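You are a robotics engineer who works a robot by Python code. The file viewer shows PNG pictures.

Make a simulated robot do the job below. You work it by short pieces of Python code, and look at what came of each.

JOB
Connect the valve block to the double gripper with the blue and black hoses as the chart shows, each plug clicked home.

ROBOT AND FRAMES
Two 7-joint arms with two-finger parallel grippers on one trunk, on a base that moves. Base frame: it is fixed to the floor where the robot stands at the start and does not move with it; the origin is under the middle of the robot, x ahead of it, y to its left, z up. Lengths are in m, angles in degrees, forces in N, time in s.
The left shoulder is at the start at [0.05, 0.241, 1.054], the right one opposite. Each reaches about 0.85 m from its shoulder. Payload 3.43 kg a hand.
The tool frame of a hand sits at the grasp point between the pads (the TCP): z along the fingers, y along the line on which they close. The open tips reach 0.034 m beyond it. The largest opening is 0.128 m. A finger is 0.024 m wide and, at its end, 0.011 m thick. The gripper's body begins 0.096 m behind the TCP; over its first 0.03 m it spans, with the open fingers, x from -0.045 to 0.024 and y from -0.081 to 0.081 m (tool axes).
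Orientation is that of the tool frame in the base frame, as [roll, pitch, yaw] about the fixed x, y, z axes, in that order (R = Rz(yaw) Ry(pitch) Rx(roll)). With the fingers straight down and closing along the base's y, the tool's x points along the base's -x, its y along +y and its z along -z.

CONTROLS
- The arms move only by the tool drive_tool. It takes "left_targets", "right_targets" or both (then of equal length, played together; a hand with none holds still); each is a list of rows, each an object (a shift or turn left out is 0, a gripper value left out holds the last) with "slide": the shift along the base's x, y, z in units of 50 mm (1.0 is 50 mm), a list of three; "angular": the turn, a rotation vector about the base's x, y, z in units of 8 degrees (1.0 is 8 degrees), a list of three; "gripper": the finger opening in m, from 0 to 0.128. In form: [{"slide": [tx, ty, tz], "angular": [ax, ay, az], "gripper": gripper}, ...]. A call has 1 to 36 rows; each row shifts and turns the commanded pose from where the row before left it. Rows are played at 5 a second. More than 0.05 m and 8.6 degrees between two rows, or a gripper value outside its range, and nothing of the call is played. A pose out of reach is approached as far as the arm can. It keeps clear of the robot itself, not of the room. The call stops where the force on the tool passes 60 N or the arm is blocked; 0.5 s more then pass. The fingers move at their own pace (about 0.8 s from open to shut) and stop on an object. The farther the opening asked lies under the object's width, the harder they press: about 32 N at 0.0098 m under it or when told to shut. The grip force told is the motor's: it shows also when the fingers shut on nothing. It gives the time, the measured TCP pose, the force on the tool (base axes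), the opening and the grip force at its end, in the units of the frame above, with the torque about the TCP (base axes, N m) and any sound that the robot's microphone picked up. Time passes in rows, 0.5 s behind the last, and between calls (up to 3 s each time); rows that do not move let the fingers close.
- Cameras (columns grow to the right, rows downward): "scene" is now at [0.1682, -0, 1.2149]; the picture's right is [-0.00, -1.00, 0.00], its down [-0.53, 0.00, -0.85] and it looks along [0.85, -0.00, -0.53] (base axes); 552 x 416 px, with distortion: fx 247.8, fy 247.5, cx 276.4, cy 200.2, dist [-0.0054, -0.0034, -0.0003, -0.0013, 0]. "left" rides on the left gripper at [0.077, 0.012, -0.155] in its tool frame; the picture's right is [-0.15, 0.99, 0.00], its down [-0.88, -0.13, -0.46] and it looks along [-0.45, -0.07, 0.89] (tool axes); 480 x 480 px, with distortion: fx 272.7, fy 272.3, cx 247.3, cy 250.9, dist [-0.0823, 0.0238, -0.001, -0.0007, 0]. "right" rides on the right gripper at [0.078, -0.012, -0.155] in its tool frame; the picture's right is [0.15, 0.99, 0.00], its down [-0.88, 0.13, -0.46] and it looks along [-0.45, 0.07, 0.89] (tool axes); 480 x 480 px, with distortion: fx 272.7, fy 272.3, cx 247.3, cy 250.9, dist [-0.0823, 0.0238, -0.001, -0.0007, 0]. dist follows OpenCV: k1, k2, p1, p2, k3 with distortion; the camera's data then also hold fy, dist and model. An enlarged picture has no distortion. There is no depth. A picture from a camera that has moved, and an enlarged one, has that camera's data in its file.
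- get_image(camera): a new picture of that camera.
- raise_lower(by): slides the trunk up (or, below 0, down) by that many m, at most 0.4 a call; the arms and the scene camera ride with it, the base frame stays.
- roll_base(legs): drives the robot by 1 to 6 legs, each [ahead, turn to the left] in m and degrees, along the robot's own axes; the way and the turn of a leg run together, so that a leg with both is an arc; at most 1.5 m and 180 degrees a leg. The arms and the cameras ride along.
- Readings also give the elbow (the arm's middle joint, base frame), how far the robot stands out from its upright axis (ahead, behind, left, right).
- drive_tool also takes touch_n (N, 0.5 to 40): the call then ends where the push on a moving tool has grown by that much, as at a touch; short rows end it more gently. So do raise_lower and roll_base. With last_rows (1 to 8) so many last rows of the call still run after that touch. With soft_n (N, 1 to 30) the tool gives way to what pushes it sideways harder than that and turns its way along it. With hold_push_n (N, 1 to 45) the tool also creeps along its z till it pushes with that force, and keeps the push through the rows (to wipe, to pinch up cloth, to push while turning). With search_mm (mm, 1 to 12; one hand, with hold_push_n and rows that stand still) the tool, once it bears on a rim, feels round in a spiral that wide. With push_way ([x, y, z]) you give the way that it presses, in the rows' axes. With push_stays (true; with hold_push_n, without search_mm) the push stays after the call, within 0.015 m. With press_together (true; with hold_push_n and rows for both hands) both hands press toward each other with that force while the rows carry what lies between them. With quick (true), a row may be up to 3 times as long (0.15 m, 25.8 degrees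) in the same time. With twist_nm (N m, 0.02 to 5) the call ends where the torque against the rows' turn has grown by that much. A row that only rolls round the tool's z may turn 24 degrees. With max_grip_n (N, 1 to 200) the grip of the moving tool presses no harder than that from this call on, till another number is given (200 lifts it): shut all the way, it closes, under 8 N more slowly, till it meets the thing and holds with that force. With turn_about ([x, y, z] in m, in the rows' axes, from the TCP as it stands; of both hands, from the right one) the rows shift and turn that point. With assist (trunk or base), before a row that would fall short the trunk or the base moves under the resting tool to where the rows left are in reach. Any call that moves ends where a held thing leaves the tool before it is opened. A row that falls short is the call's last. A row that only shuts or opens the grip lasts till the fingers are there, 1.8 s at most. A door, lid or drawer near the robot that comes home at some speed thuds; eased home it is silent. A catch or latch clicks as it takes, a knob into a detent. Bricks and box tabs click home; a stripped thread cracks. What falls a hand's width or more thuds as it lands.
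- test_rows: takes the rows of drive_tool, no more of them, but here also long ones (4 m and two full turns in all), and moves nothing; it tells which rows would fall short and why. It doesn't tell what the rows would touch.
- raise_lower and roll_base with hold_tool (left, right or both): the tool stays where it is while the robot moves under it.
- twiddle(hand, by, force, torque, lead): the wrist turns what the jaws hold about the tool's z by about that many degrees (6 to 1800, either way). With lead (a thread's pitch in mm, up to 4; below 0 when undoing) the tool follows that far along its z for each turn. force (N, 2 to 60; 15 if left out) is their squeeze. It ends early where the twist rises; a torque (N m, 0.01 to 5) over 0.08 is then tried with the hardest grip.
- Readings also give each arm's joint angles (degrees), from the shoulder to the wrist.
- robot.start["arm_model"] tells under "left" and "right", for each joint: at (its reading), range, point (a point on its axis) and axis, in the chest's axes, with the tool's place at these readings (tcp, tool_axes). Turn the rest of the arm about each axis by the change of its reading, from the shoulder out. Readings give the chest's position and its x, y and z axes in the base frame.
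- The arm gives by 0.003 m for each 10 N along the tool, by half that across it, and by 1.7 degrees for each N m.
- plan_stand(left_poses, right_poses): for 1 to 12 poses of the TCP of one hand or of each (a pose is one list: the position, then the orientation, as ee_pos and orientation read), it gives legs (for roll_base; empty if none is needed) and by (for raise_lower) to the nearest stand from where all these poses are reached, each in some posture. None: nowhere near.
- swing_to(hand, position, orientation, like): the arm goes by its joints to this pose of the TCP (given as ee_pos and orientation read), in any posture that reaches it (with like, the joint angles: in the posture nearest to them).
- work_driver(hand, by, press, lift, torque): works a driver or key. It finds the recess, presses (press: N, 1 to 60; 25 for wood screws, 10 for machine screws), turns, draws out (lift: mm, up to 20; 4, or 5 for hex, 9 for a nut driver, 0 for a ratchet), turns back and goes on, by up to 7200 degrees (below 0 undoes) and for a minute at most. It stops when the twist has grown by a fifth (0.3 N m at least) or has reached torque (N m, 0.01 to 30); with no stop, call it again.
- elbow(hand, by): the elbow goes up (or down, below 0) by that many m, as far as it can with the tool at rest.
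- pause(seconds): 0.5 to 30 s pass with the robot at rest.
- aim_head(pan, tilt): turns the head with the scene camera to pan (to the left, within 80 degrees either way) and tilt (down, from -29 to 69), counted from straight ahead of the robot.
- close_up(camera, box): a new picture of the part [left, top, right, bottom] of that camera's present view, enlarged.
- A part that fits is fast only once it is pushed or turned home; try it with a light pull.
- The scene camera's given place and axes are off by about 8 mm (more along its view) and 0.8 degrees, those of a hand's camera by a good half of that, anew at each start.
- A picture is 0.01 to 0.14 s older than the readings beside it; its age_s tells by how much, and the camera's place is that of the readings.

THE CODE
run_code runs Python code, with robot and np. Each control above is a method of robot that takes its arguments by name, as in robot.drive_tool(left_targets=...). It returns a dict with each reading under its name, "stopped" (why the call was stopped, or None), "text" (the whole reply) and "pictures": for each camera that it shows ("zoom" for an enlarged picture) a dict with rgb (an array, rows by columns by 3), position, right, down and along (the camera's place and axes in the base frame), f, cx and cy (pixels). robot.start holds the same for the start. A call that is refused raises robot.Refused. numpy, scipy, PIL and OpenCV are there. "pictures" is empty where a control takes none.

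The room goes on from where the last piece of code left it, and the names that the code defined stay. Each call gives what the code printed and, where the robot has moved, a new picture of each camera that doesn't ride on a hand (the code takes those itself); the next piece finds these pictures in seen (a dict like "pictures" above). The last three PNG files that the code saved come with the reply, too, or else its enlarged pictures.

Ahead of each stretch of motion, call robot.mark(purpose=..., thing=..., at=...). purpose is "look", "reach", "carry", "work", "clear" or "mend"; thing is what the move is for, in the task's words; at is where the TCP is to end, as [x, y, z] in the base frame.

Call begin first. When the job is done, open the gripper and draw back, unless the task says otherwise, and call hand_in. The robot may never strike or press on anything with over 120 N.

Request:
begin()

```text
The code runs in /workdir/runs/start0.
time: 0.0
left_ee_pos: [0.4192, 0.135, 1.0457]
left_orientation: [180.0, 0.0, -179.9]
left_contact_force: [0.3, -0.2, 0.9]
left_moment: [-0.01, 0.01, 0.01]
left_finger_gap: 0.1279
left_grip_force: 0.1
left_joint angles: [110.2, 30.9, -74.4, 93.7, 110.7, -113.7, 69.7]
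left_elbow: [0.3062, 0.3839, 1.1539]
right_ee_pos: [0.4041, -0.1753, 1.0737]
right_orientation: [180.0, -0.1, -179.9]
right_contact_force: [-0.1, -0.7, 0.5]
right_moment: [0.03, 0.01, -0.01]
right_finger_gap: 0.128
right_grip_force: 0.1
right_joint angles: [116.7, 37.1, -77.5, 95.0, -64.0, 115.2, -113.9]
right_elbow: [0.2768, -0.4119, 1.1752]
trunk travel left (down, up): [-0.225, 0.176]
robot x, y, heading: [-0.0028, -0.0003, -0.1]
stands out: [0.464, 0.28, 0.452, 0.48]
chest position: [-0.0001, 0.0009, 1.0532]
chest axes: [[1.0, 0.0, 0.0], [0.0, 1.0, 0.0], [0.0, 0.0, 1.0]]
head pan, tilt: [0.0, 32.3]
at 0 s; pictures: scene
```

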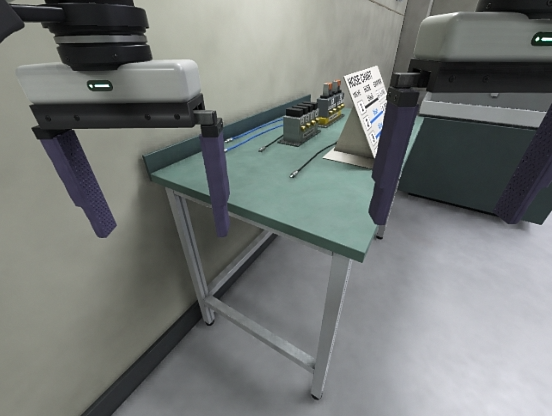

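```python
print(robot.start.keys())
print({k:v for k,v in robot.start.items() if k not in ('pictures',)})
p=robot.start['pictures']['scene']
print({k:v for k,v in p.items() if k!='rgb'})
r=robot.close_up(camera='scene',box=[210,50,400,200])
r=robot.close_up(camera='scene',box=[320,55,410,175])
r=robot.close_up(camera='scene',box=[270,70,360,160])
```

```text
dict_keys(['stopped', 'text', 'time', 'left_ee_pos', 'left_orientation', 'left_contact_force', 'left_moment', 'left_finger_gap', 'left_grip_force', 'left_joint angles', 'left_elbow', 'right_ee_pos', 'right_orientation', 'right_contact_force', 'right_moment', 'right_finger_gap', 'right_grip_force', 'right_joint angles', 'right_elbow', 'trunk travel left (down, up)', 'robot x, y, heading', 'stands out', 'chest position', 'chest axes', 'head pan, tilt', 'pictures', 'arm_model'])
{'stopped': None, 'text': 'time: 0.0\nleft_ee_pos: [0.4192, 0.135, 1.0457]\nleft_orientation: [180.0, 0.0, -179.9]\nleft_contact_force: [0.3, -0.2, 0.9]\nleft_moment: [-0.01, 0.01, 0.01]\nleft_finger_gap: 0.1279\nleft_grip_force: 0.1\nleft_joint angles: [110.2, 30.9, -74.4, 93.7, 110.7, -113.7, 69.7]\nleft_elbow: [0.3062, 0.3839, 1.1539]\nright_ee_pos: [0.4041, -0.1753, 1.0737]\nright_orientation: [180.0, -0.1, -179.9]\nright_contact_force: [-0.1, -0.7, 0.5]\nright_moment: [0.03, 0.01, -0.01]\nright_finger_gap: 0.128\nright_grip_force: 0.1\nright_joint angles: [116.7, 37.1, -77.5, 95.0, -64.0, 115.2, -113.9]\nright_elbow: [0.2768, -0.4119, 1.1752]\ntrunk travel left (down, up): [-0.225, 0.176]\nrobot x, y, heading: [-0.0028, -0.0003, -0.1]\nstands out: [0.464, 0.28, 0.452, 0.48]\nchest position: [-0.0001, 0.0009, 1.0532]\nchest axes: [[1.0, 0.0, 0.0], [0.0, 1.0, 0.0], [0.0, 0.0, 1.0]]\nhead pan, tilt: [0.0, 32.3]', 'time': 0.0, 'left_ee_pos': [0.4192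, 0.135, 1.0457], 'left_orientation': [180.0, 0.0, -179.9], 'left_contact_force': [0.3, -0.2, 0.9], 'left_moment': [-0.01, 0.01, 0.01], 'left_finger_gap': 0.1279, 'left_grip_force': 0.1, 'left_joint angles': [110.2, 30.9, -74.4, 93.7, 110.7, -113.7, 69.7], 'left_elbow': [0.3062, 0.3839, 1.1539], 'right_ee_pos': [0.4041, -0.1753, 1.0737], 'right_orientation': [180.0, -0.1, -179.9], 'right_contact_force': [-0.1, -0.7, 0.5], 'right_moment': [0.03, 0.01, -0.01], 'right_finger_gap': 0.128, 'right_grip_force': 0.1, 'right_joint angles': [116.7, 37.1, -77.5, 95.0, -64.0, 115.2, -113.9], 'right_elbow': [0.2768, -0.4119, 1.1752], 'trunk travel left (down, up)': [-0.225, 0.176], 'robot x, y, heading': [-0.0028, -0.0003, -0.1], 'stands out': [0.464, 0.28, 0.452, 0.48], 'chest position': [-0.0001, 0.0009, 1.0532], 'chest axes': [[1.0, 0.0, 0.0], [0.0, 1.0, 0.0], [0.0, 0.0, 1.0]], 'head pan, tilt': [0.0, 32.3], 'arm_model': {'left': {'at': [110.17, 30.95, -74.43, 93.75, 110.69, -113.71, 69.69], 'range': [[-66.0, 170.0], [-23.0, 147.0], [-147.0, 147.0], [2.0, 144.0], [-164.0, 164.0], [-115.0, 115.0], [-172.0, 172.0]], 'point': [[0.05, 0.1768, 0.0], [0.05, 0.2412, 0.0], [0.1249, 0.289, 0.0275], [0.307, 0.384, 0.1001], [0.3542, 0.3109, 0.1452], [0.4193, 0.1358, 0.2273], [0.4193, 0.1358, 0.1723]], 'axis': [[0.0, -1.0, 0.0], [-0.3448, 0.0, 0.9387], [-0.805, -0.5143, -0.2957], [0.4617, -0.2302, -0.8566], [-0.3191, 0.858, -0.4025], [-0.9374, -0.3483, 0.0007], [0.0005, 0.0007, 1.0]], 'slides': [False, False, False, False, False, False, False], 'tcp': [0.4192, 0.1357, -0.0087], 'tool_axes': [[-1.0, -0.0012, 0.0005], [-0.0012, 1.0, -0.0007], [-0.0005, -0.0007, -1.0]]}, 'right': {'at': [116.69, 37.1, -77.51, 94.95, -64.02, 115.16, -113.86], 'range': [[-66.0, 170.0], [-23.0, 147.0], [-147.0, 147.0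], [2.0, 144.0], [-164.0, 164.0], [-115.0, 115.0], [-172.0, 172.0]], 'point': [[0.05, -0.1767, 0.0], [0.05, -0.2411, 0.0], [0.1163, -0.2973, 0.0333], [0.2795, -0.4126, 0.1202], [0.3295, -0.3438, 0.169], [0.4042, -0.1749, 0.2557], [0.4042, -0.1749, 0.2007]], 'axis': [[0.0, -1.0, 0.0], [0.4492, 0.0, -0.8934], [0.7125, -0.6033, 0.3583], [-0.5552, -0.1725, 0.8136], [0.3659, 0.8278, 0.4252], [-0.9146, 0.4043, 0.0], [0.0, 0.0, -1.0]], 'slides': [False, False, False, False, False, False, False], 'tcp': [0.4042, -0.1749, 0.0197], 'tool_axes': [[-1.0, -0.0001, 0.0], [-0.0001, 1.0, 0.0], [0.0, 0.0, -1.0]]}}}
{'position': array([ 0.1682, -0.    ,  1.2149]), 'right': array([-1.e-04, -1.e+00,  0.e+00]), 'down': array([-0.5342,  0.    , -0.8453]), 'along': array([ 8.453e-01, -1.000e-04, -5.342e-01]), 'f': 247.8, 'cx': 276.4, 'cy': 200.2, 'fy': 247.5, 'dist': array([-0.0054, -0.0034, -0.0003, -0.0013,  0.    ]), 'model': 'radial', 'age_s': 0.088}
at 0 s; pictures: 002_zoom.png, 003_zoom.png, 004_zoom.png
```

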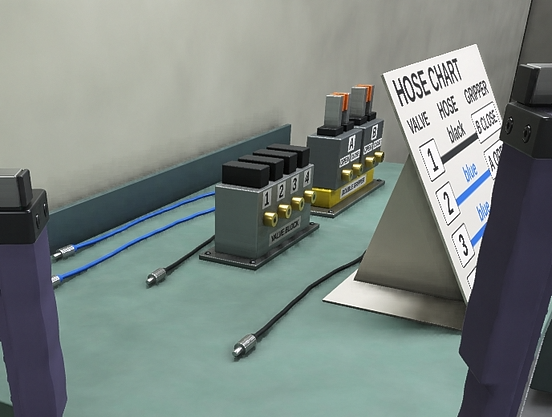

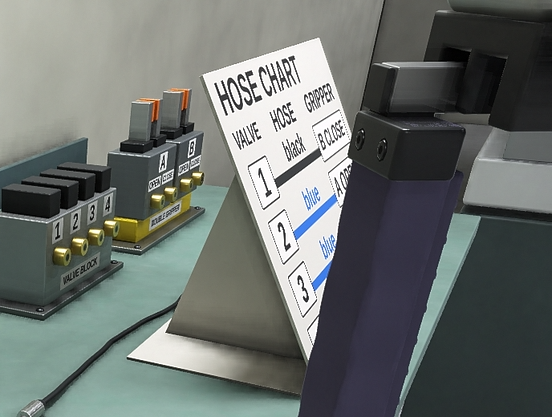

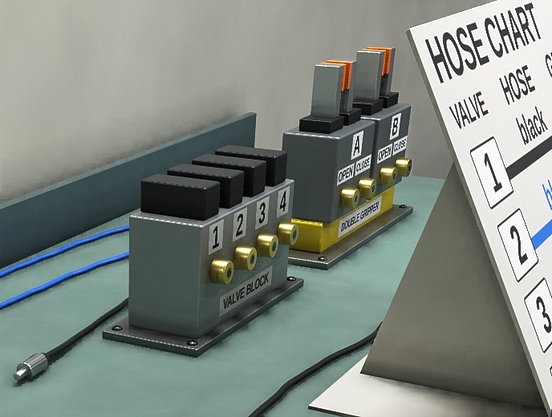

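```python
import cv2
from PIL import Image
from scipy.spatial.transform import Rotation as Rot
np.set_printoptions(precision=4,suppress=True)
def ray(p,u,v):
    fy=p.get('fy',p['f'])
    d=p.get('dist',None)
    if d is not None and np.any(np.array(d)!=0):
        K=np.array([[p['f'],0,p['cx']],[0,fy,p['cy']],[0,0,1]])
        x,y=cv2.undistortPoints(np.array([[[u,v]]],float),K,np.array(d,float))[0,0]
    else:
        x=(u-p['cx'])/p['f'];y=(v-p['cy'])/fy
    r=x*np.array(p['right'])+y*np.array(p['down'])+np.array(p['along'])
    return np.array(p['position']),r/np.linalg.norm(r)
def onz(p,u,v,z):
    o,r=ray(p,u,v); return o+r*(z-o[2])/r[2]
def proj(p,X):
    X=np.atleast_2d(X)-np.array(p['position'])
    c=np.stack([X@np.array(p['right']),X@np.array(p['down']),X@np.array(p['along'])],1)
    fy=p.get('fy',p['f'])
    K=np.array([[p['f'],0,p['cx']],[0,fy,p['cy']],[0,0,1]])
    d=np.array(p.get('dist',np.zeros(5)),float)
    return cv2.projectPoints(c,np.zeros(3),np.zeros(3),K,d)[0][:,0]
def tri(obs):
    A=np.zeros((3,3));b=np.zeros(3)
    for p,u,v in obs:
        o,r=ray(p,u,v);M=np.eye(3)-np.outer(r,r);A+=M;b+=M@o
    X=np.linalg.solve(A,b)
    res=[np.linalg.norm(np.cross(X-ray(p,u,v)[0],ray(p,u,v)[1])) for p,u,v in obs]
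    return X,np.array(res)
def save(p,name,s=2,box=None):
    im=Image.fromarray(np.asarray(p['rgb']).astype(np.uint8))
    if box: im=im.crop(box)
    im=im.resize((int(im.width*s),int(im.height*s)),Image.LANCZOS); im.save(name)
p0=robot.start['pictures']['scene']
for uv in [(211,323),(317,398),(381,238),(480,213),(410,192)]: print(uv,onz(p0,*uv,0))
for z in (0.7,0.75,0.8,0.85):
    print(z,[onz(p0,*uv,z) for uv in [(151,177),(364,254),(345,258),(300,143),(328,125),(323,157)]])
save(p0,'a.png',2.5)
```

```text
(211, 323) [0.9062 0.3359 0.    ]
(317, 398) [ 0.5841 -0.1659 -0.    ]
(381, 238) [ 1.5657 -0.7753  0.    ]
(480, 213) [ 1.8848 -1.7409  0.    ]
(410, 192) [ 2.2394 -1.2994  0.    ]
0.7 [array([1.1815, 0.5723, 0.7   ]), array([ 0.6906, -0.2541,  0.7   ]), array([ 0.6749, -0.1952,  0.7   ]), array([ 1.6407, -0.1451,  0.7   ]), array([ 2.0408, -0.3879,  0.7   ]), array([ 1.4184, -0.2509,  0.7   ])]
0.75 [array([1.0831, 0.5168, 0.75  ]), array([ 0.6399, -0.2295,  0.75  ]), array([ 0.6257, -0.1763,  0.75  ]), array([ 1.4977, -0.131 ,  0.75  ]), array([ 1.8589, -0.3502,  0.75  ]), array([ 1.297 , -0.2266,  0.75  ])]
0.8 [array([0.9847, 0.4612, 0.8   ]), array([ 0.5892, -0.2048,  0.8   ]), array([ 0.5765, -0.1573,  0.8   ]), array([ 1.3547, -0.1169,  0.8   ]), array([ 1.6771, -0.3126,  0.8   ]), array([ 1.1756, -0.2022,  0.8   ])]
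0.85 [array([0.8863, 0.4056, 0.85  ]), array([ 0.5384, -0.1801,  0.85  ]), array([ 0.5273, -0.1384,  0.85  ]), array([ 1.2117, -0.1028,  0.85  ]), array([ 1.4953, -0.2749,  0.85  ]), array([ 1.0542, -0.1778,  0.85  ])]
at 0 s; pictures: a.png
```

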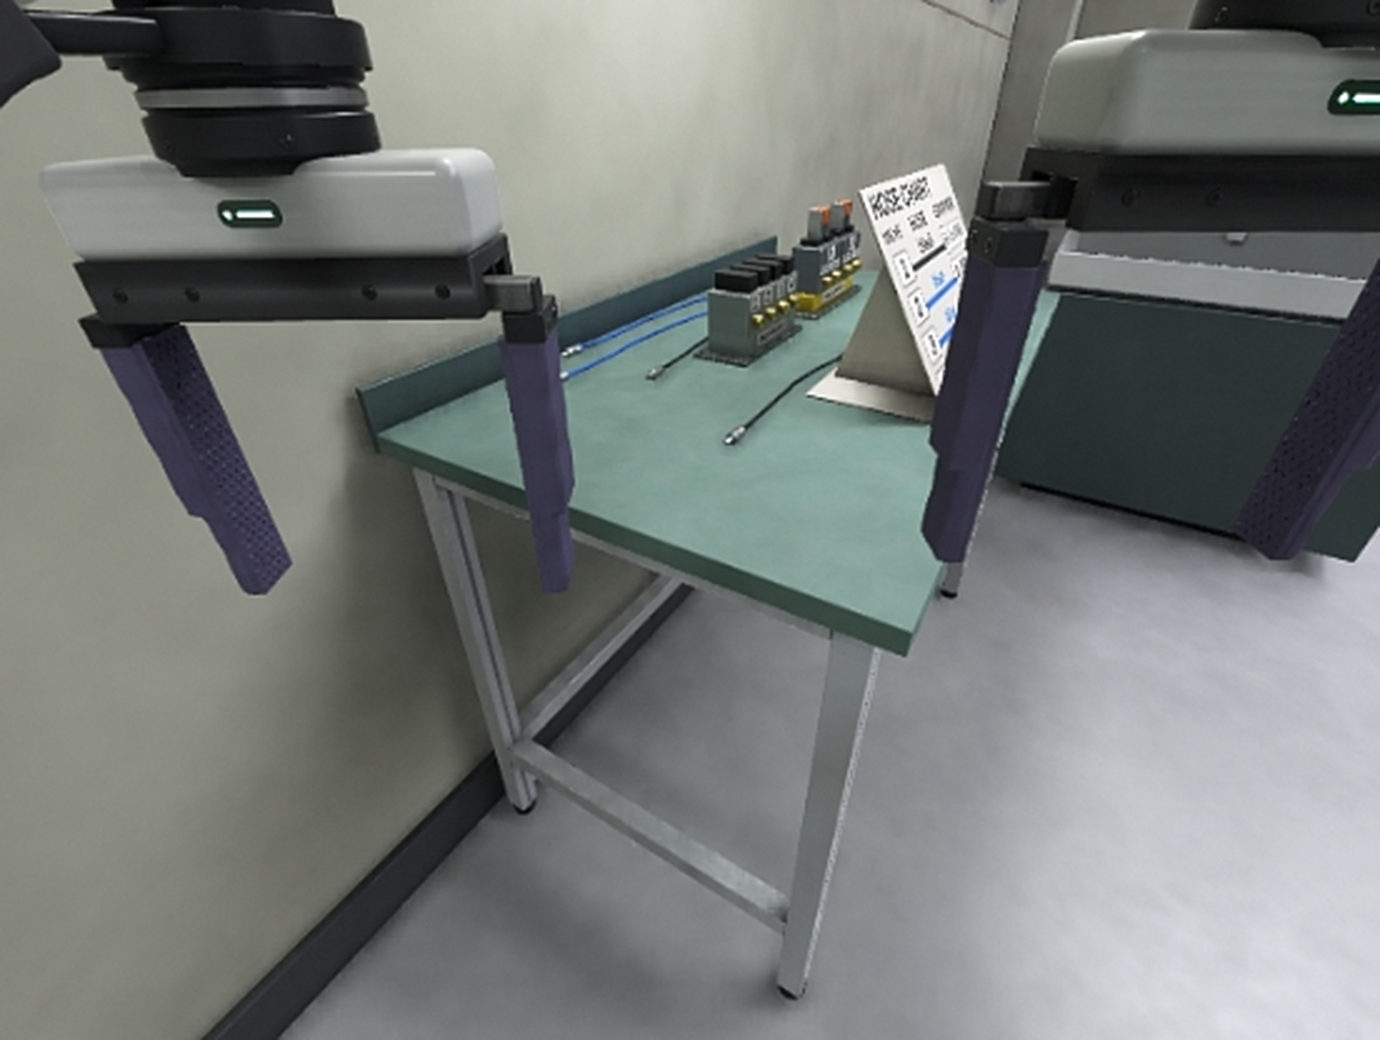

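```python
pl=robot.get_image(camera='left')['pictures']['left'];pr=robot.get_image(camera='right')['pictures']['right']
save(pl,'l.png',2);save(pr,'r.png',2)
print({k:v for k,v in pl.items() if k!='rgb'})
print({k:v for k,v in pr.items() if k!='rgb'})
for uv in [(551,415),(551,260),(400,415),(276,415)]: print(uv,onz(p0,*uv,0))
```

```text
{'position': array([0.3408, 0.1485, 1.201 ]), 'right': array([ 0.144 ,  0.9896, -0.0003]), 'down': array([ 0.8808, -0.128 ,  0.4559]), 'along': array([ 0.451 , -0.0659, -0.8901]), 'f': 272.7, 'cx': 247.3, 'cy': 250.9, 'fy': 272.3, 'dist': array([-0.0823,  0.0238, -0.001 , -0.0007,  0.    ]), 'model': 'radial', 'age_s': 0.09}
{'position': array([ 0.3263, -0.1869,  1.23  ]), 'right': array([-0.1456,  0.9893,  0.0009]), 'down': array([0.8802, 0.1291, 0.4566]), 'along': array([ 0.4517,  0.0673, -0.8896]), 'f': 272.7, 'cx': 247.3, 'cy': 250.9, 'fy': 272.3, 'dist': array([-0.0823,  0.0238, -0.001 , -0.0007,  0.    ]), 'model': 'radial', 'age_s': 0.088}
(551, 415) [ 0.5134 -1.0778  0.    ]
(551, 260) [ 1.3366 -1.8472  0.    ]
(400, 415) [ 0.5264 -0.4815  0.    ]
(276, 415) [0.5294 0.0005 0.    ]
at 0 s; pictures: l.png, r.png
```

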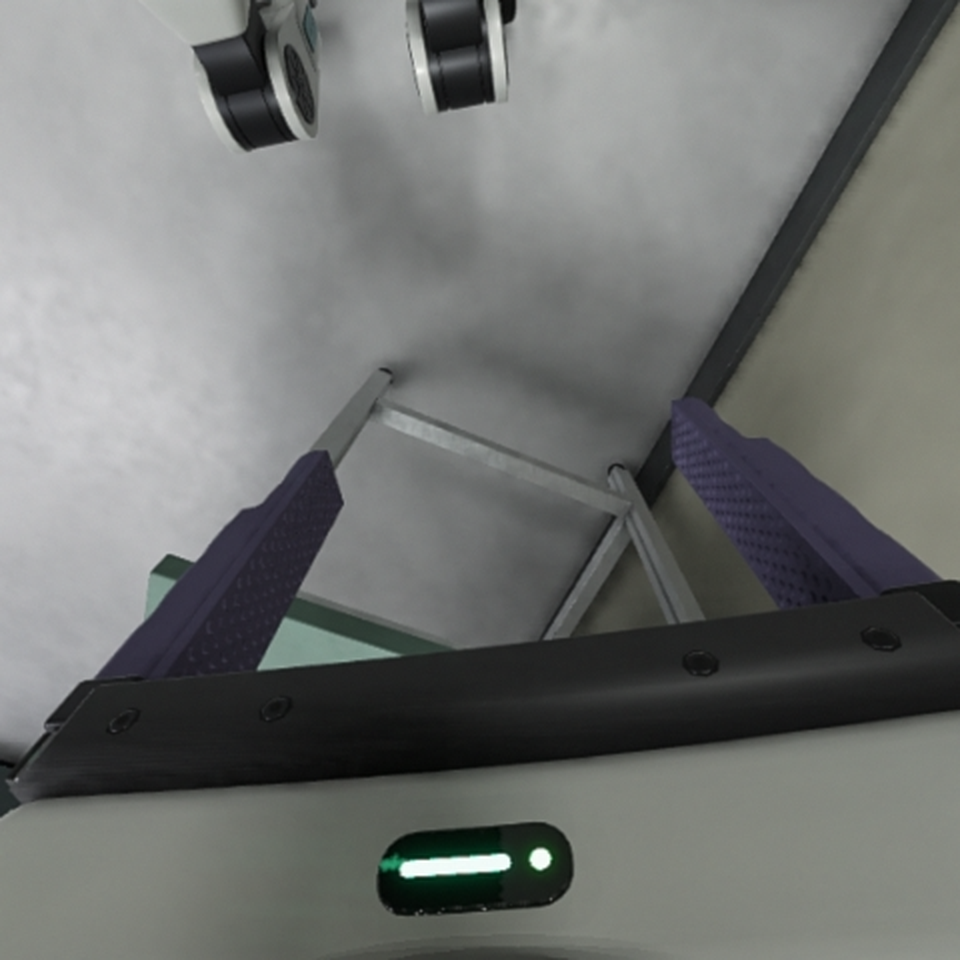

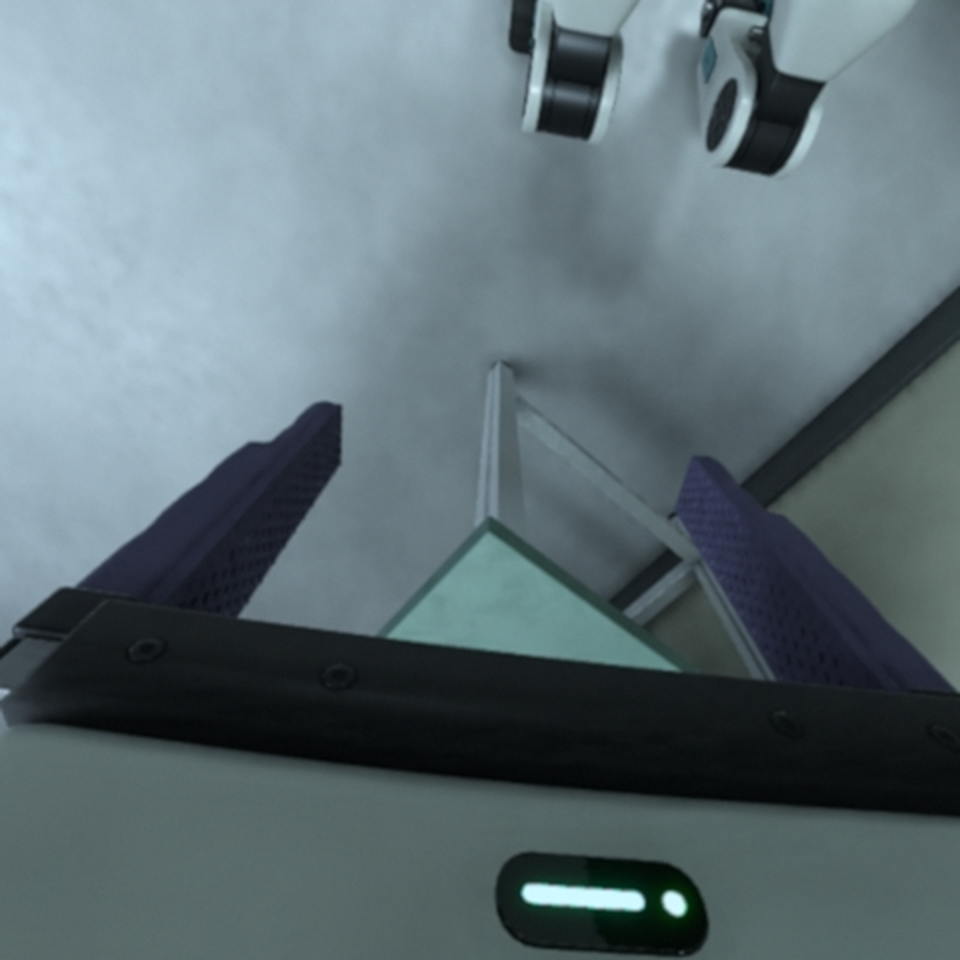

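```python
X,res=tri([(p0,364,253),(pl,75.3,286.3),(pr,244.3,264.7)]);print(X,res)
zt=X[2]
c0=X[:2]
a=onz(p0,151,175,zt)[:2]-c0; print(a,np.degrees(np.arctan2(a[1],a[0])))
a=onz(p0,423,117,zt)[:2]-c0; print(a,np.degrees(np.arctan2(a[1],a[0])))
th=np.radians(-31.5);U=np.array([np.cos(th),np.sin(th)]);V=np.array([-np.sin(th),np.cos(th)])
for n,uv in dict(valveL=(278,142),valveFL=(298,146.5),valveFR=(320,134),gripFL=(323,128),gripFR=(343,116),chartBL=(323,157),chartF=(372,168),plug=(292,175),plug2=(261,150),plug3=(226,141)).items():
    q=onz(p0,*uv,zt)[:2];print(n,q,(q-c0)@U,(q-c0)@V)
print((-c0)@U,(-c0)@V)
```

```text
[ 0.541  -0.1664  0.8521] [0.0133 0.007  0.0072]
[0.3556 0.5759] 58.30375252598596
[ 1.1226 -0.7012] -31.991117590629937
valveL [ 1.2186 -0.0072] 0.49451592217182166 0.48980838253345094
valveFL [ 1.1626 -0.0904] 0.4902938696011501 0.3896225461246414
valveFR [ 1.3327 -0.2078] 0.6966706095944817 0.3784059472485057
gripFL [ 1.4323 -0.238 ] 0.7973789972692665 0.40469234288323247
gripFR [ 1.6821 -0.3972] 1.0935984219969588 0.3994348350835343
chartBL [ 1.0492 -0.1768] 0.4387470775493056 0.2566625718677846
chartF [ 0.951 -0.331] 0.4355910387848488 0.07389466235912881
plug [ 0.8967 -0.0511] 0.24300779787162677 0.2841894636334821
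plug2 [1.122 0.062] 0.3760813528799235 0.4983576031477302
plug3 [1.2315 0.222 ] 0.3858023546479272 0.6919349944340536
-0.5482210896535001 -0.1407697715867392
at 0 s; pictures: none, as the robot has not moved
```

```python
def show(r,keys=None):
    for k,v in r.items():
        if k in('text','pictures','chest axes'):continue
        if keys is None or any(s in k for s in keys): print(k,v)
h0=np.radians(-40);R=0.28
L=(0.72+0.548-R*(1+np.sin(-h0)))/np.cos(h0)
vend=-0.141+L*np.sin(h0)+R*np.cos(h0)
print(L,vend)
end=c0+0.72*U+vend*V;print(end)
robot.mark(purpose='reach',thing='valve block and hoses on the table',at=[float(end[0]+0.42*V[0]),float(end[1]+0.42*V[1]),1.05])
r=robot.roll_base(legs=[[0,-71.5],[float(L),0],[float(R*np.radians(130)),130]])
show(r)
```

```text
1.0547945051306529 -0.6045163945901146
[ 0.839  -1.0581]
stopped None
time 13.8
left_ee_pos [0.9628, -0.6367, 1.0441]
left_orientation [-179.9, 0.0, -124.0]
left_contact_force [-0.3, -0.5, 0.7]
left_moment [-0.02, -0.02, 0.01]
left_finger_gap 0.1279
left_grip_force 0.0
left_joint angles [110.1, 31.0, -74.4, 93.8, 110.6, -113.7, 69.7]
left_elbow [0.6939, -0.5895, 1.1558]
right_ee_pos [1.2113, -0.8226, 1.0726]
right_orientation [180.0, -0.1, -124.1]
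right_contact_force [-0.4, -0.2, 0.5]
right_moment [-0.02, 0.01, 0.01]
right_finger_gap 0.128
right_grip_force 0.1
right_joint angles [116.6, 37.1, -77.4, 94.9, -64.1, 115.2, -113.8]
right_elbow [1.3389, -1.0592, 1.175]
trunk travel left (down, up) [-0.225, 0.176]
robot x, y, heading [0.8407, -1.0596, 56.0]
stands out [0.464, 0.28, 0.452, 0.48]
chest position [0.8391, -1.0603, 1.0531]
head pan, tilt [0.0, 32.3]
cut short leg 3
at 14 s; pictures: scene
```

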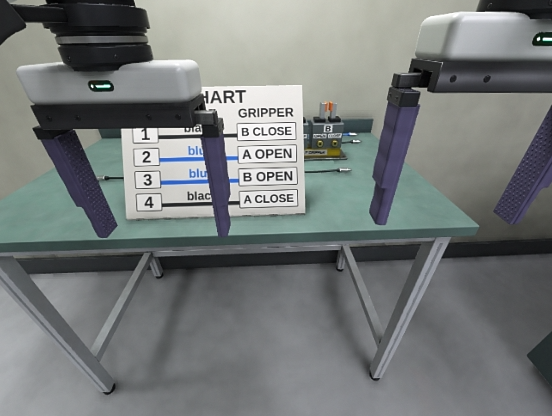

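```python
print(r['text'])
p1=seen['scene']
z1=robot.close_up(camera='scene',box=[110,75,320,230])['pictures']['zoom']
z2=robot.close_up(camera='scene',box=[285,90,385,190])['pictures']['zoom']
save(p1,'a.png',2.5)
save(z1,'b.png',2);save(z2,'c.png',2)
print(z1['rgb'].shape,z2['rgb'].shape,{k:v for k,v in z2.items() if k!='rgb'})
```

```text
time: 13.8
left_ee_pos: [0.9628, -0.6367, 1.0441]
left_orientation: [-179.9, 0.0, -124.0]
left_contact_force: [-0.3, -0.5, 0.7]
left_moment: [-0.02, -0.02, 0.01]
left_finger_gap: 0.1279
left_grip_force: 0.0
left_joint angles: [110.1, 31.0, -74.4, 93.8, 110.6, -113.7, 69.7]
left_elbow: [0.6939, -0.5895, 1.1558]
right_ee_pos: [1.2113, -0.8226, 1.0726]
right_orientation: [180.0, -0.1, -124.1]
right_contact_force: [-0.4, -0.2, 0.5]
right_moment: [-0.02, 0.01, 0.01]
right_finger_gap: 0.128
right_grip_force: 0.1
right_joint angles: [116.6, 37.1, -77.4, 94.9, -64.1, 115.2, -113.8]
right_elbow: [1.3389, -1.0592, 1.175]
trunk travel left (down, up): [-0.225, 0.176]
robot x, y, heading: [0.8407, -1.0596, 56.0]
stands out: [0.464, 0.28, 0.452, 0.48]
chest position: [0.8391, -1.0603, 1.0531]
chest axes: [[0.561, 0.8278, 0.0002], [-0.8278, 0.561, 0.0001], [0.0, -0.0002, 1.0]]
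head pan, tilt: [0.0, 32.3]
cut short: leg 3
(417, 552, 3) (417, 552, 3) {'position': array([ 0.9345, -0.9208,  1.215 ]), 'right': array([ 0.8278, -0.5611, -0.0001]), 'down': array([-0.2997, -0.442 , -0.8455]), 'along': array([ 0.4743,  0.6999, -0.534 ]), 'f': 1029.2, 'cx': 31.5, 'cy': 459.7, 'age_s': 0.075}
at 14 s; pictures: a.png, b.png, c.png
```

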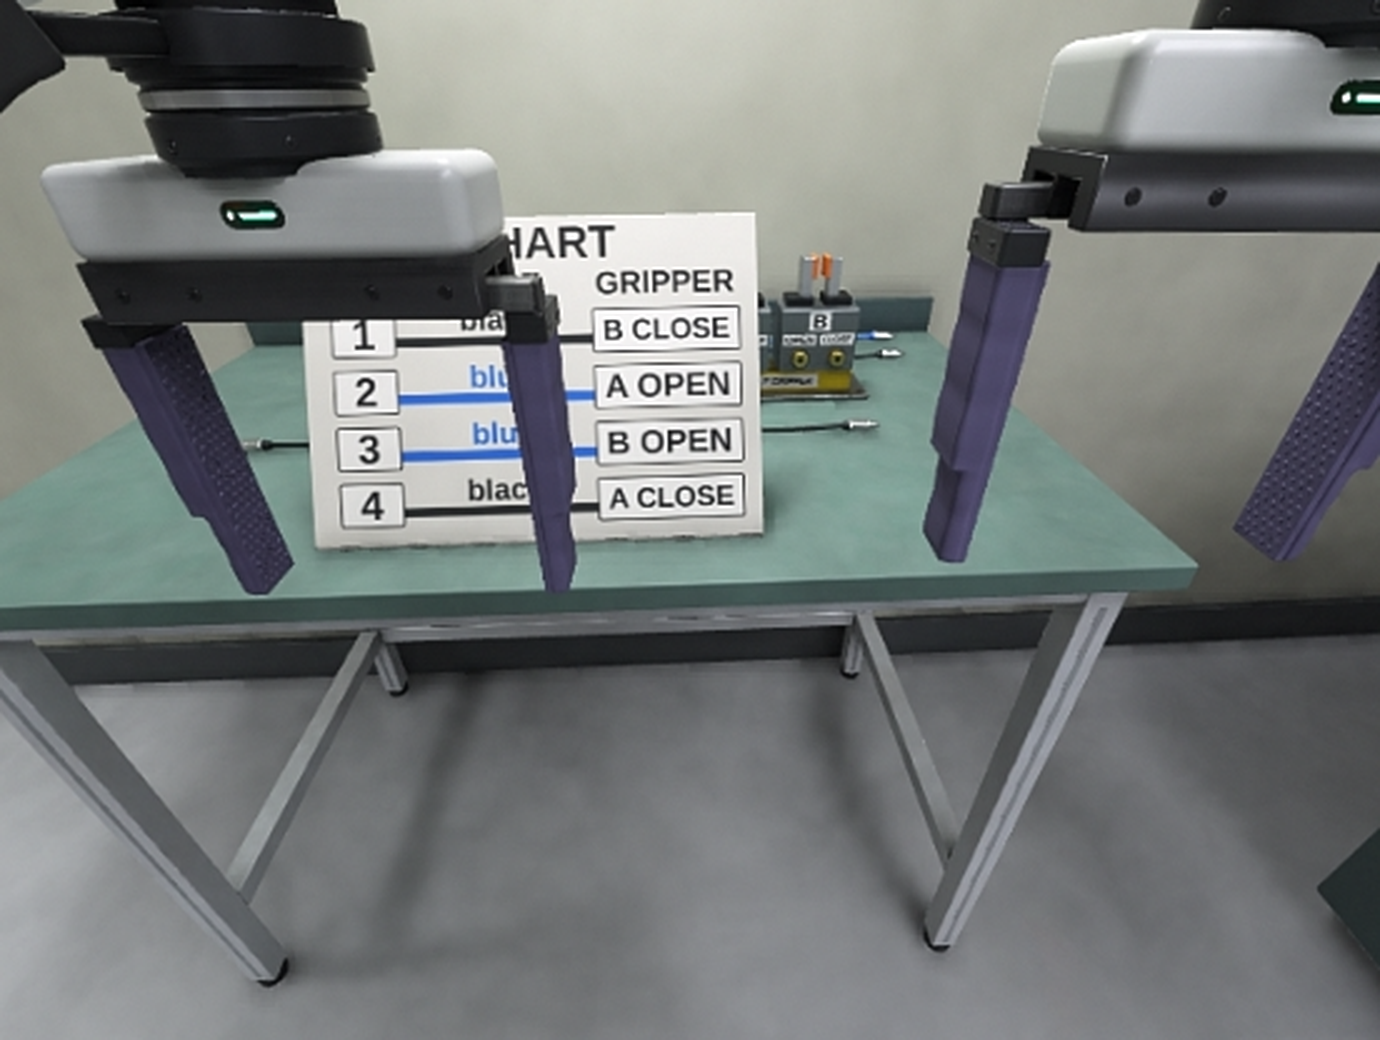

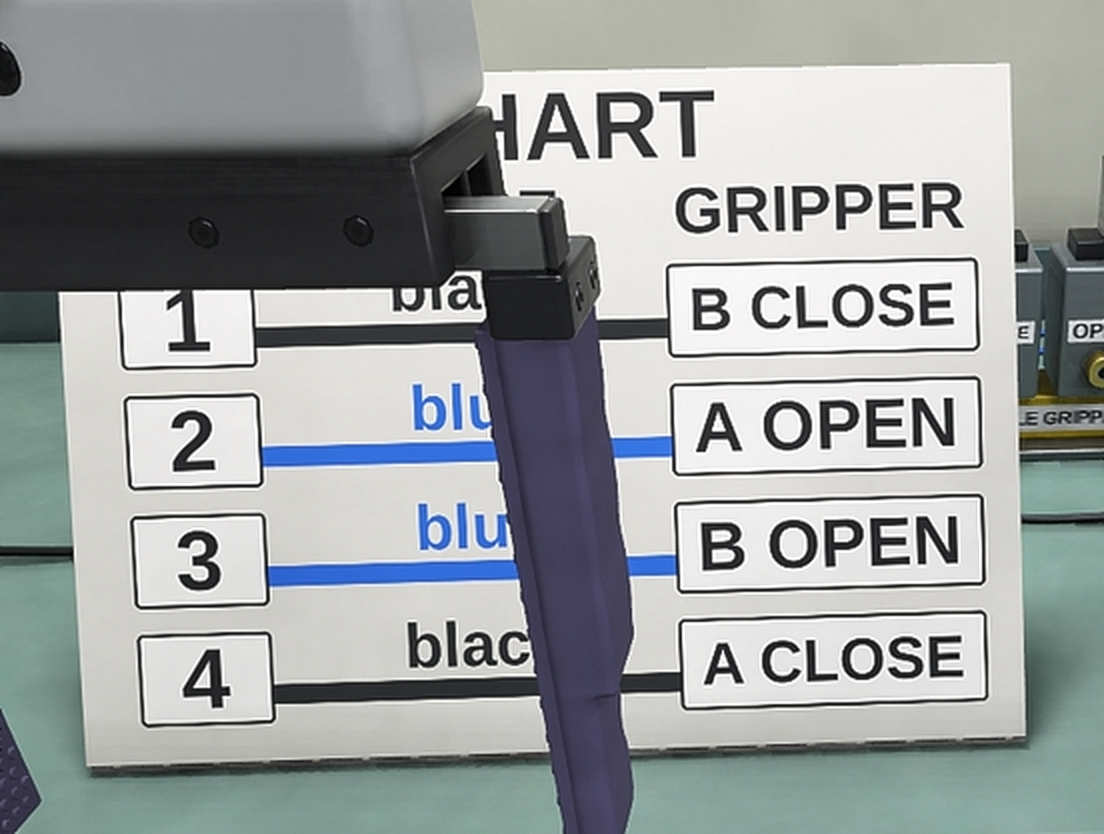

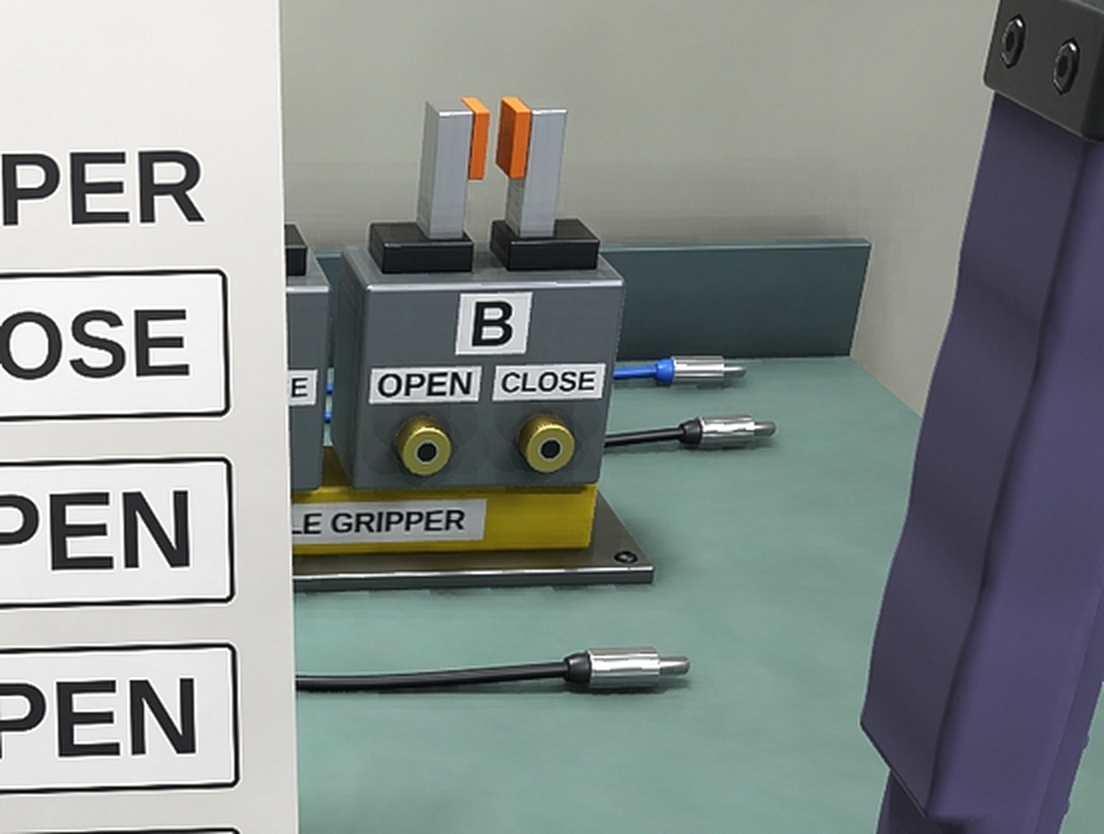

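```python
import os,glob
print(os.getcwd(),sorted(os.listdir('.')))
im=Image.open(glob.glob('**/002_zoom.png',recursive=True)[0]);print(im.info)
```

```text
/workdir/runs/start0 ['.link', '.mark', '.new', '.shown', 'a.png', 'b.png', 'c.png', 'l.png', 'now.json', 'pics', 'printed.txt', 'r.png']
{}
at 14 s; pictures: none, as the robot has not moved
```

```python
print(sorted(os.listdir('pics')))
for f in sorted(glob.glob('pics/*zoom*')):
    if f.endswith('png'): print(f,Image.open(f).size,Image.open(f).info)
```

```text
['000_left.json', '000_left.png', '000_right.json', '000_right.png', '000_scene.json', '000_scene.png', '001_scene.json', '001_scene.png', '002_zoom.json', '002_zoom.png', '003_zoom.json', '003_zoom.png', '004_zoom.json', '004_zoom.png', '005_left.json', '005_left.png', '006_right.json', '006_right.png', '008_scene.json', '008_scene.png', '009_zoom.json', '009_zoom.png', '010_zoom.json', '010_zoom.png']
pics/002_zoom.png (552, 417) {}
pics/003_zoom.png (552, 417) {}
pics/004_zoom.png (552, 417) {}
pics/009_zoom.png (552, 417) {}
pics/010_zoom.png (552, 417) {}
at 14 s; pictures: none, as the robot has not moved
```

```python
import json
def load(n):
    d=json.load(open(f'pics/{n}.json'));d['rgb']=np.array(Image.open(f'pics/{n}.png').convert('RGB'));return d
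za,zb,zc=load('002_zoom'),load('003_zoom'),load('004_zoom')
print({k:v for k,v in za.items() if k!='rgb'})
save(za,'a.png',2);save(zc,'b.png',2);save(zb,'c.png',2)
```

```text
{'position': [0.1682, -0.0, 1.2149], 'right': [-0.0001, -1.0, 0.0], 'down': [-0.5342, 0.0, -0.8453], 'along': [0.8453, -0.0001, -0.5342], 'f': 684.6, 'cx': 195.7, 'cy': 417.6, 'age_s': 0.088}
at 14 s; pictures: a.png, b.png, c.png
```

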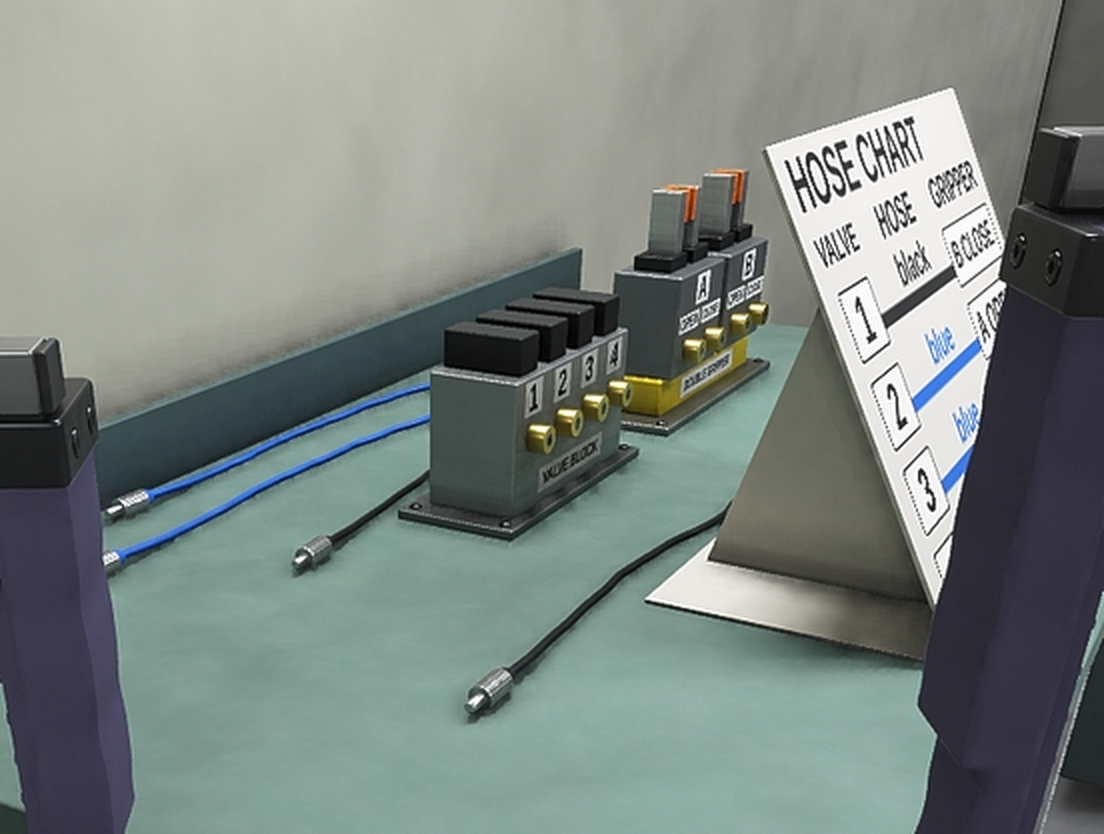

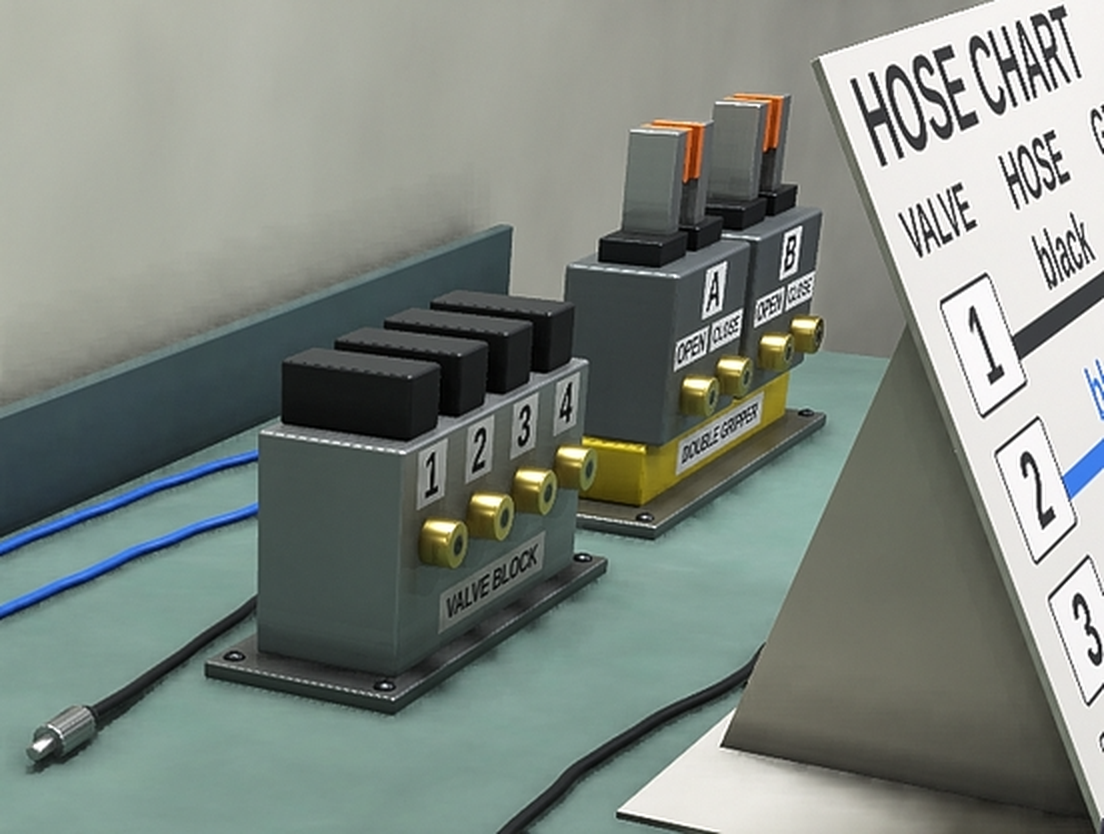

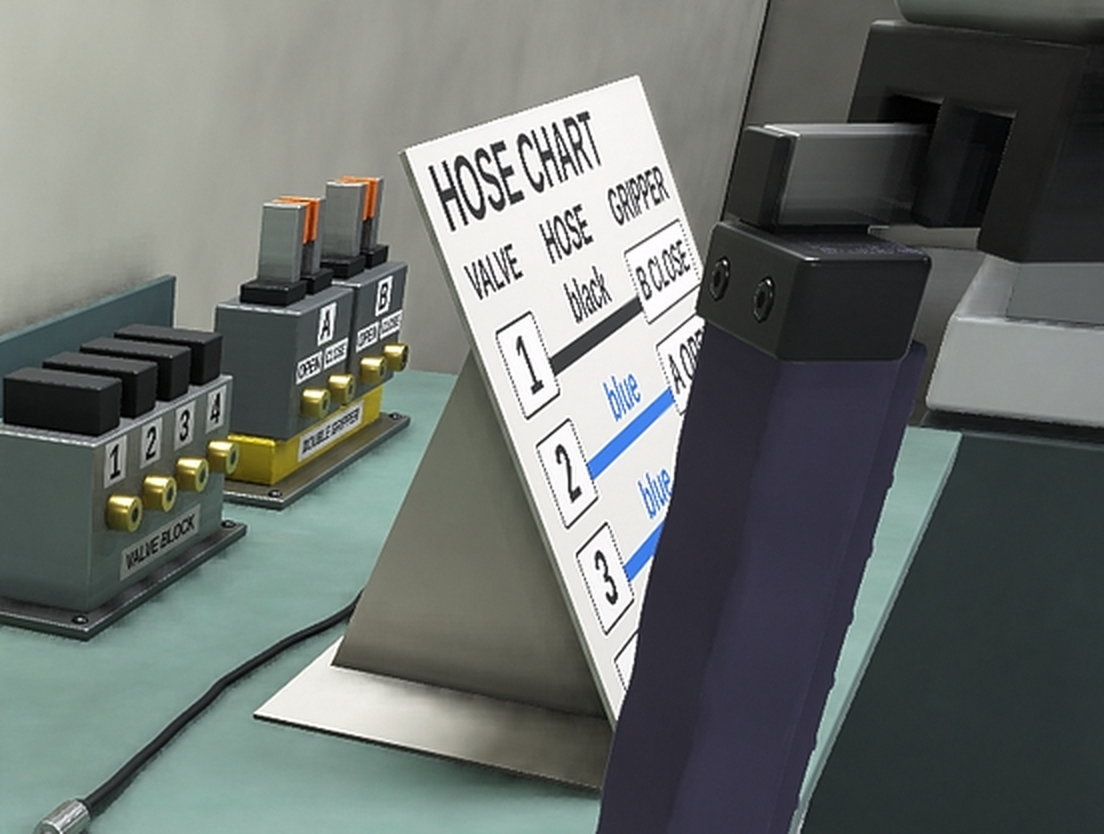

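```python
def T2(*obs): 
    return tri([(p,x/2-0.25,y/2-0.25) for p,x,y in obs])
def tab(X): return np.array([(X[:2]-c0)@U,(X[:2]-c0)@V,X[2]])
cor=dict(BO=[(z2,426,452),(zc,788,353)],BC=[(z2,550,449),(zc,818,333)],plate=[(z2,652,568),(zc,825,413)],splash=[(z2,870,240),(zc,512,226)],
 chartTR=[(z1,1009,63),(zb,638,76)],B=[(z2,493,323),(zc,791,254)],box2=[(z1,124,397),(zb,536,437)],box1=[(z1,256,366),(zb,559,396)],
 tabFR=[(p1,1197*.8,567*.8),(zb,962,432)],leg=[(p1,937*.8,947*.8),(p0,948*.8,597*.8)],leg0=[(p1,270*.8,982*.8),(p0,791*.8,995*.8)])
for k,o in cor.items():
    X,res=T2(*o);print(k,X,tab(X),res)
```

```text
BO [ 1.5099 -0.3344  0.9316] [0.9139 0.3631 0.9316] [0.0023 0.0023]
BC [ 1.553  -0.3611  0.9329] [0.9646 0.3628 0.9329] [0.003 0.003]
plate [ 1.5995 -0.3841  0.8778] [1.0163 0.3675 0.8778] [0.0024 0.0024]
splash [ 1.928  -0.2279  0.9332] [1.2147 0.6723 0.9332] [0.0002 0.0002]
chartTR [ 1.3442 -0.4243  1.1363] [0.8196 0.1998 1.1363] [0.0032 0.0032]
B [ 1.5386 -0.3356  0.9792] [0.939  0.377  0.9792] [0.0019 0.0019]
box2 [ 0.97   -0.2759  1.0134] [0.423  0.1308 1.0134] [0.0047 0.0047]
box1 [ 1.0222 -0.3003  1.0221] [0.4803 0.1373 1.0221] [0.0025 0.0025]
tabFR [ 1.5566 -0.8139  0.8736] [ 1.2043 -0.0214  0.8736] [0.0045 0.0045]
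leg [ 1.5562 -0.7567  0.0023] [1.174  0.0271 0.0023] [0.0007 0.0007]
leg0 [ 0.5942 -0.163  -0.0187] [ 0.0436  0.0307 -0.0187] [0.0034 0.0034]
at 14 s; pictures: none, as the robot has not moved
```

```python
zt=0.868
def Z2(p,x,y,z): return onz(p,x/2-.25,y/2-.25,z)
for n,(p,x,y) in dict(blueFarL=(za,133,502),blueNearL=(za,104,564),blkRearL=(za,316,551),blkFrontL=(za,492,688),blueR=(z2,697,371),blkRearR=(z2,726,431),blkFrontR=(z2,622,667),blkFrontL1=(p1,254*.8,444*.8)).items():
    print(n,tab(Z2(p,x,y,zt+0.008)))
for n,(p,x,y) in dict(p1=(zc,457,546),p2=(zc,504,518),p3=(zc,547,493),p4=(zc,587,469),AO=(zc,711,397),AC=(zc,745,377),BO=(zc,788,353),BC=(zc,818,333)).items():
    print(n,tab(Z2(p,x,y,0.932)))
for n,(p,x,y) in dict(chartBaseRL=(zb,254,716),wedge=(zb,332,664),chartFL=(z1,87,767),chartFR=(z1,1027,738),vplateFL=(zc,395,712),vplateRL=(zc,206,677),vplateFR=(zc,607,571),gplateFL=(zc,655,539),backR=(z2,850,356)).items():
    print(n,tab(Z2(p,x,y,zt)))
print('chartTL',tab(Z2(zb,405,150,1.136)))
print(T2((pl,280,148),(pr,565,137)),T2((pl,470,108),(pr,745,172)))
print(T2((pl,195,45),(pr,545,30)))
print(tab(np.array([0.8407,-1.0596,0])))
z3=robot.close_up(camera='scene',box=[320,120,370,158])['pictures']['zoom']
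```

```text
blueFarL [0.3521 0.6399 0.876 ]
blueNearL [0.2438 0.5725 0.876 ]
blkRearL [0.3389 0.4642 0.876 ]
blkFrontL [0.2134 0.2603 0.876 ]
blueR [1.1172 0.631  0.876 ]
blkRearR [1.1021 0.5355 0.876 ]
blkFrontR [0.9762 0.2699 0.876 ]
blkFrontL1 [0.235  0.2512 0.876 ]
p1 [0.4847 0.3607 0.932 ]
p2 [0.5341 0.3617 0.932 ]
p3 [0.5817 0.3623 0.932 ]
p4 [0.6302 0.3634 0.932 ]
AO [0.7988 0.3655 0.932 ]
AC [0.8525 0.3663 0.932 ]
BO [0.9224 0.3664 0.932 ]
BC [0.9833 0.3693 0.932 ]
chartBaseRL [0.393  0.2426 0.868 ]
wedge [0.4853 0.2345 0.868 ]
chartFL [0.3997 0.0455 0.868 ]
chartFR [0.8223 0.0484 0.868 ]
vplateFL [0.4488 0.3685 0.868 ]
vplateRL [0.4443 0.4612 0.868 ]
vplateFR [0.6862 0.3702 0.868 ]
gplateFL [0.752  0.3707 0.868 ]
backR [1.2198 0.6791 0.868 ]
chartTL [0.3822 0.1983 1.136 ]
(array([ 0.2028, -0.1111,  0.3936]), array([0.0002, 0.0002])) (array([0.201 , 0.1376, 0.3984]), array([0.002, 0.002]))
(array([ 0.1025, -0.1592,  0.4483]), array([0.0048, 0.0048]))
[ 0.7222 -0.605   0.    ]
at 14 s; pictures: 011_zoom.png
```

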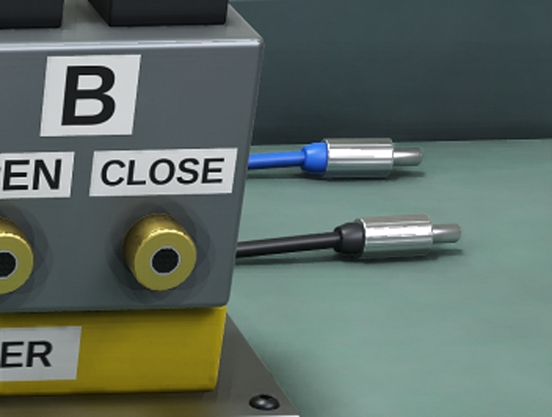

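```python
print({k:v for k,v in z3.items() if k!='rgb'})
# wall: baseboard/floor line
for p,x,y in [(p0,275,1040),(p0,690,590),(p1,130,683),(p1,600,668),(p1,1000,652),(p1,1370,635)]:
    print(tab(onz(p,x/2.5,y/2.5,0)))
def pose(r,h): return np.array(r[h+'_ee_pos']),Rot.from_euler('xyz',r[h+'_orientation'],degrees=True).as_matrix()
def onplane(p,u,v,P,n):
    o,d=ray(p,u,v);return o+d*((P-o)@n)/(d@n)
P,Rm=pose(robot.start,'left')
for n,(x,y) in dict(railL=(78,265),railR=(483,255),whiteL=(43,172),whiteR=(470,160),whiteLb=(75,255),tipL=(255,595),tipR=(560,592),holderL=(80,320),holderR=(545,312)).items():
    print(n,Rm.T@(onplane(p0,x/2.5,y/2.5,P+Rm[:,0]*(0.024 if 'tip' not in n and 'holder' not in n else 0.012),Rm[:,0])-P))
zw=robot.close_up(camera='scene',box=[350,110,400,148])['pictures']['zoom']
zf=robot.close_up(camera='scene',box=[70,170,250,250])['pictures']['zoom']
zl=robot.close_up(camera='left',box=[120,190,400,330])['pictures']['zoom']
```

```text
{'position': array([ 0.9345, -0.9208,  1.215 ]), 'right': array([ 0.8278, -0.5611, -0.0001]), 'down': array([-0.2997, -0.442 , -0.8455]), 'along': array([ 0.4743,  0.6999, -0.534 ]), 'f': 2709.1, 'cx': -476.1, 'cy': 879.5, 'age_s': 0.075}
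[-0.4376  0.681   0.    ]
[0.8056 0.6921 0.    ]
[-0.6281  0.6892  0.    ]
[0.5472 0.688  0.    ]
[1.6028 0.6932 0.    ]
[2.6628 0.7003 0.    ]
railL [ 0.024   0.0801 -0.1238]
railR [ 0.024  -0.0629 -0.1265]
whiteL [ 0.024   0.0767 -0.153 ]
whiteR [ 0.024  -0.0639 -0.1556]
whiteLb [ 0.024   0.0795 -0.1271]
tipL [0.012  0.0854 0.0384]
tipR [ 0.012  -0.0691  0.0365]
holderL [ 0.012   0.1013 -0.101 ]
holderR [ 0.012  -0.0791 -0.1036]
at 14 s; pictures: 012_zoom.png, 013_zoom.png, 014_zoom.png
```

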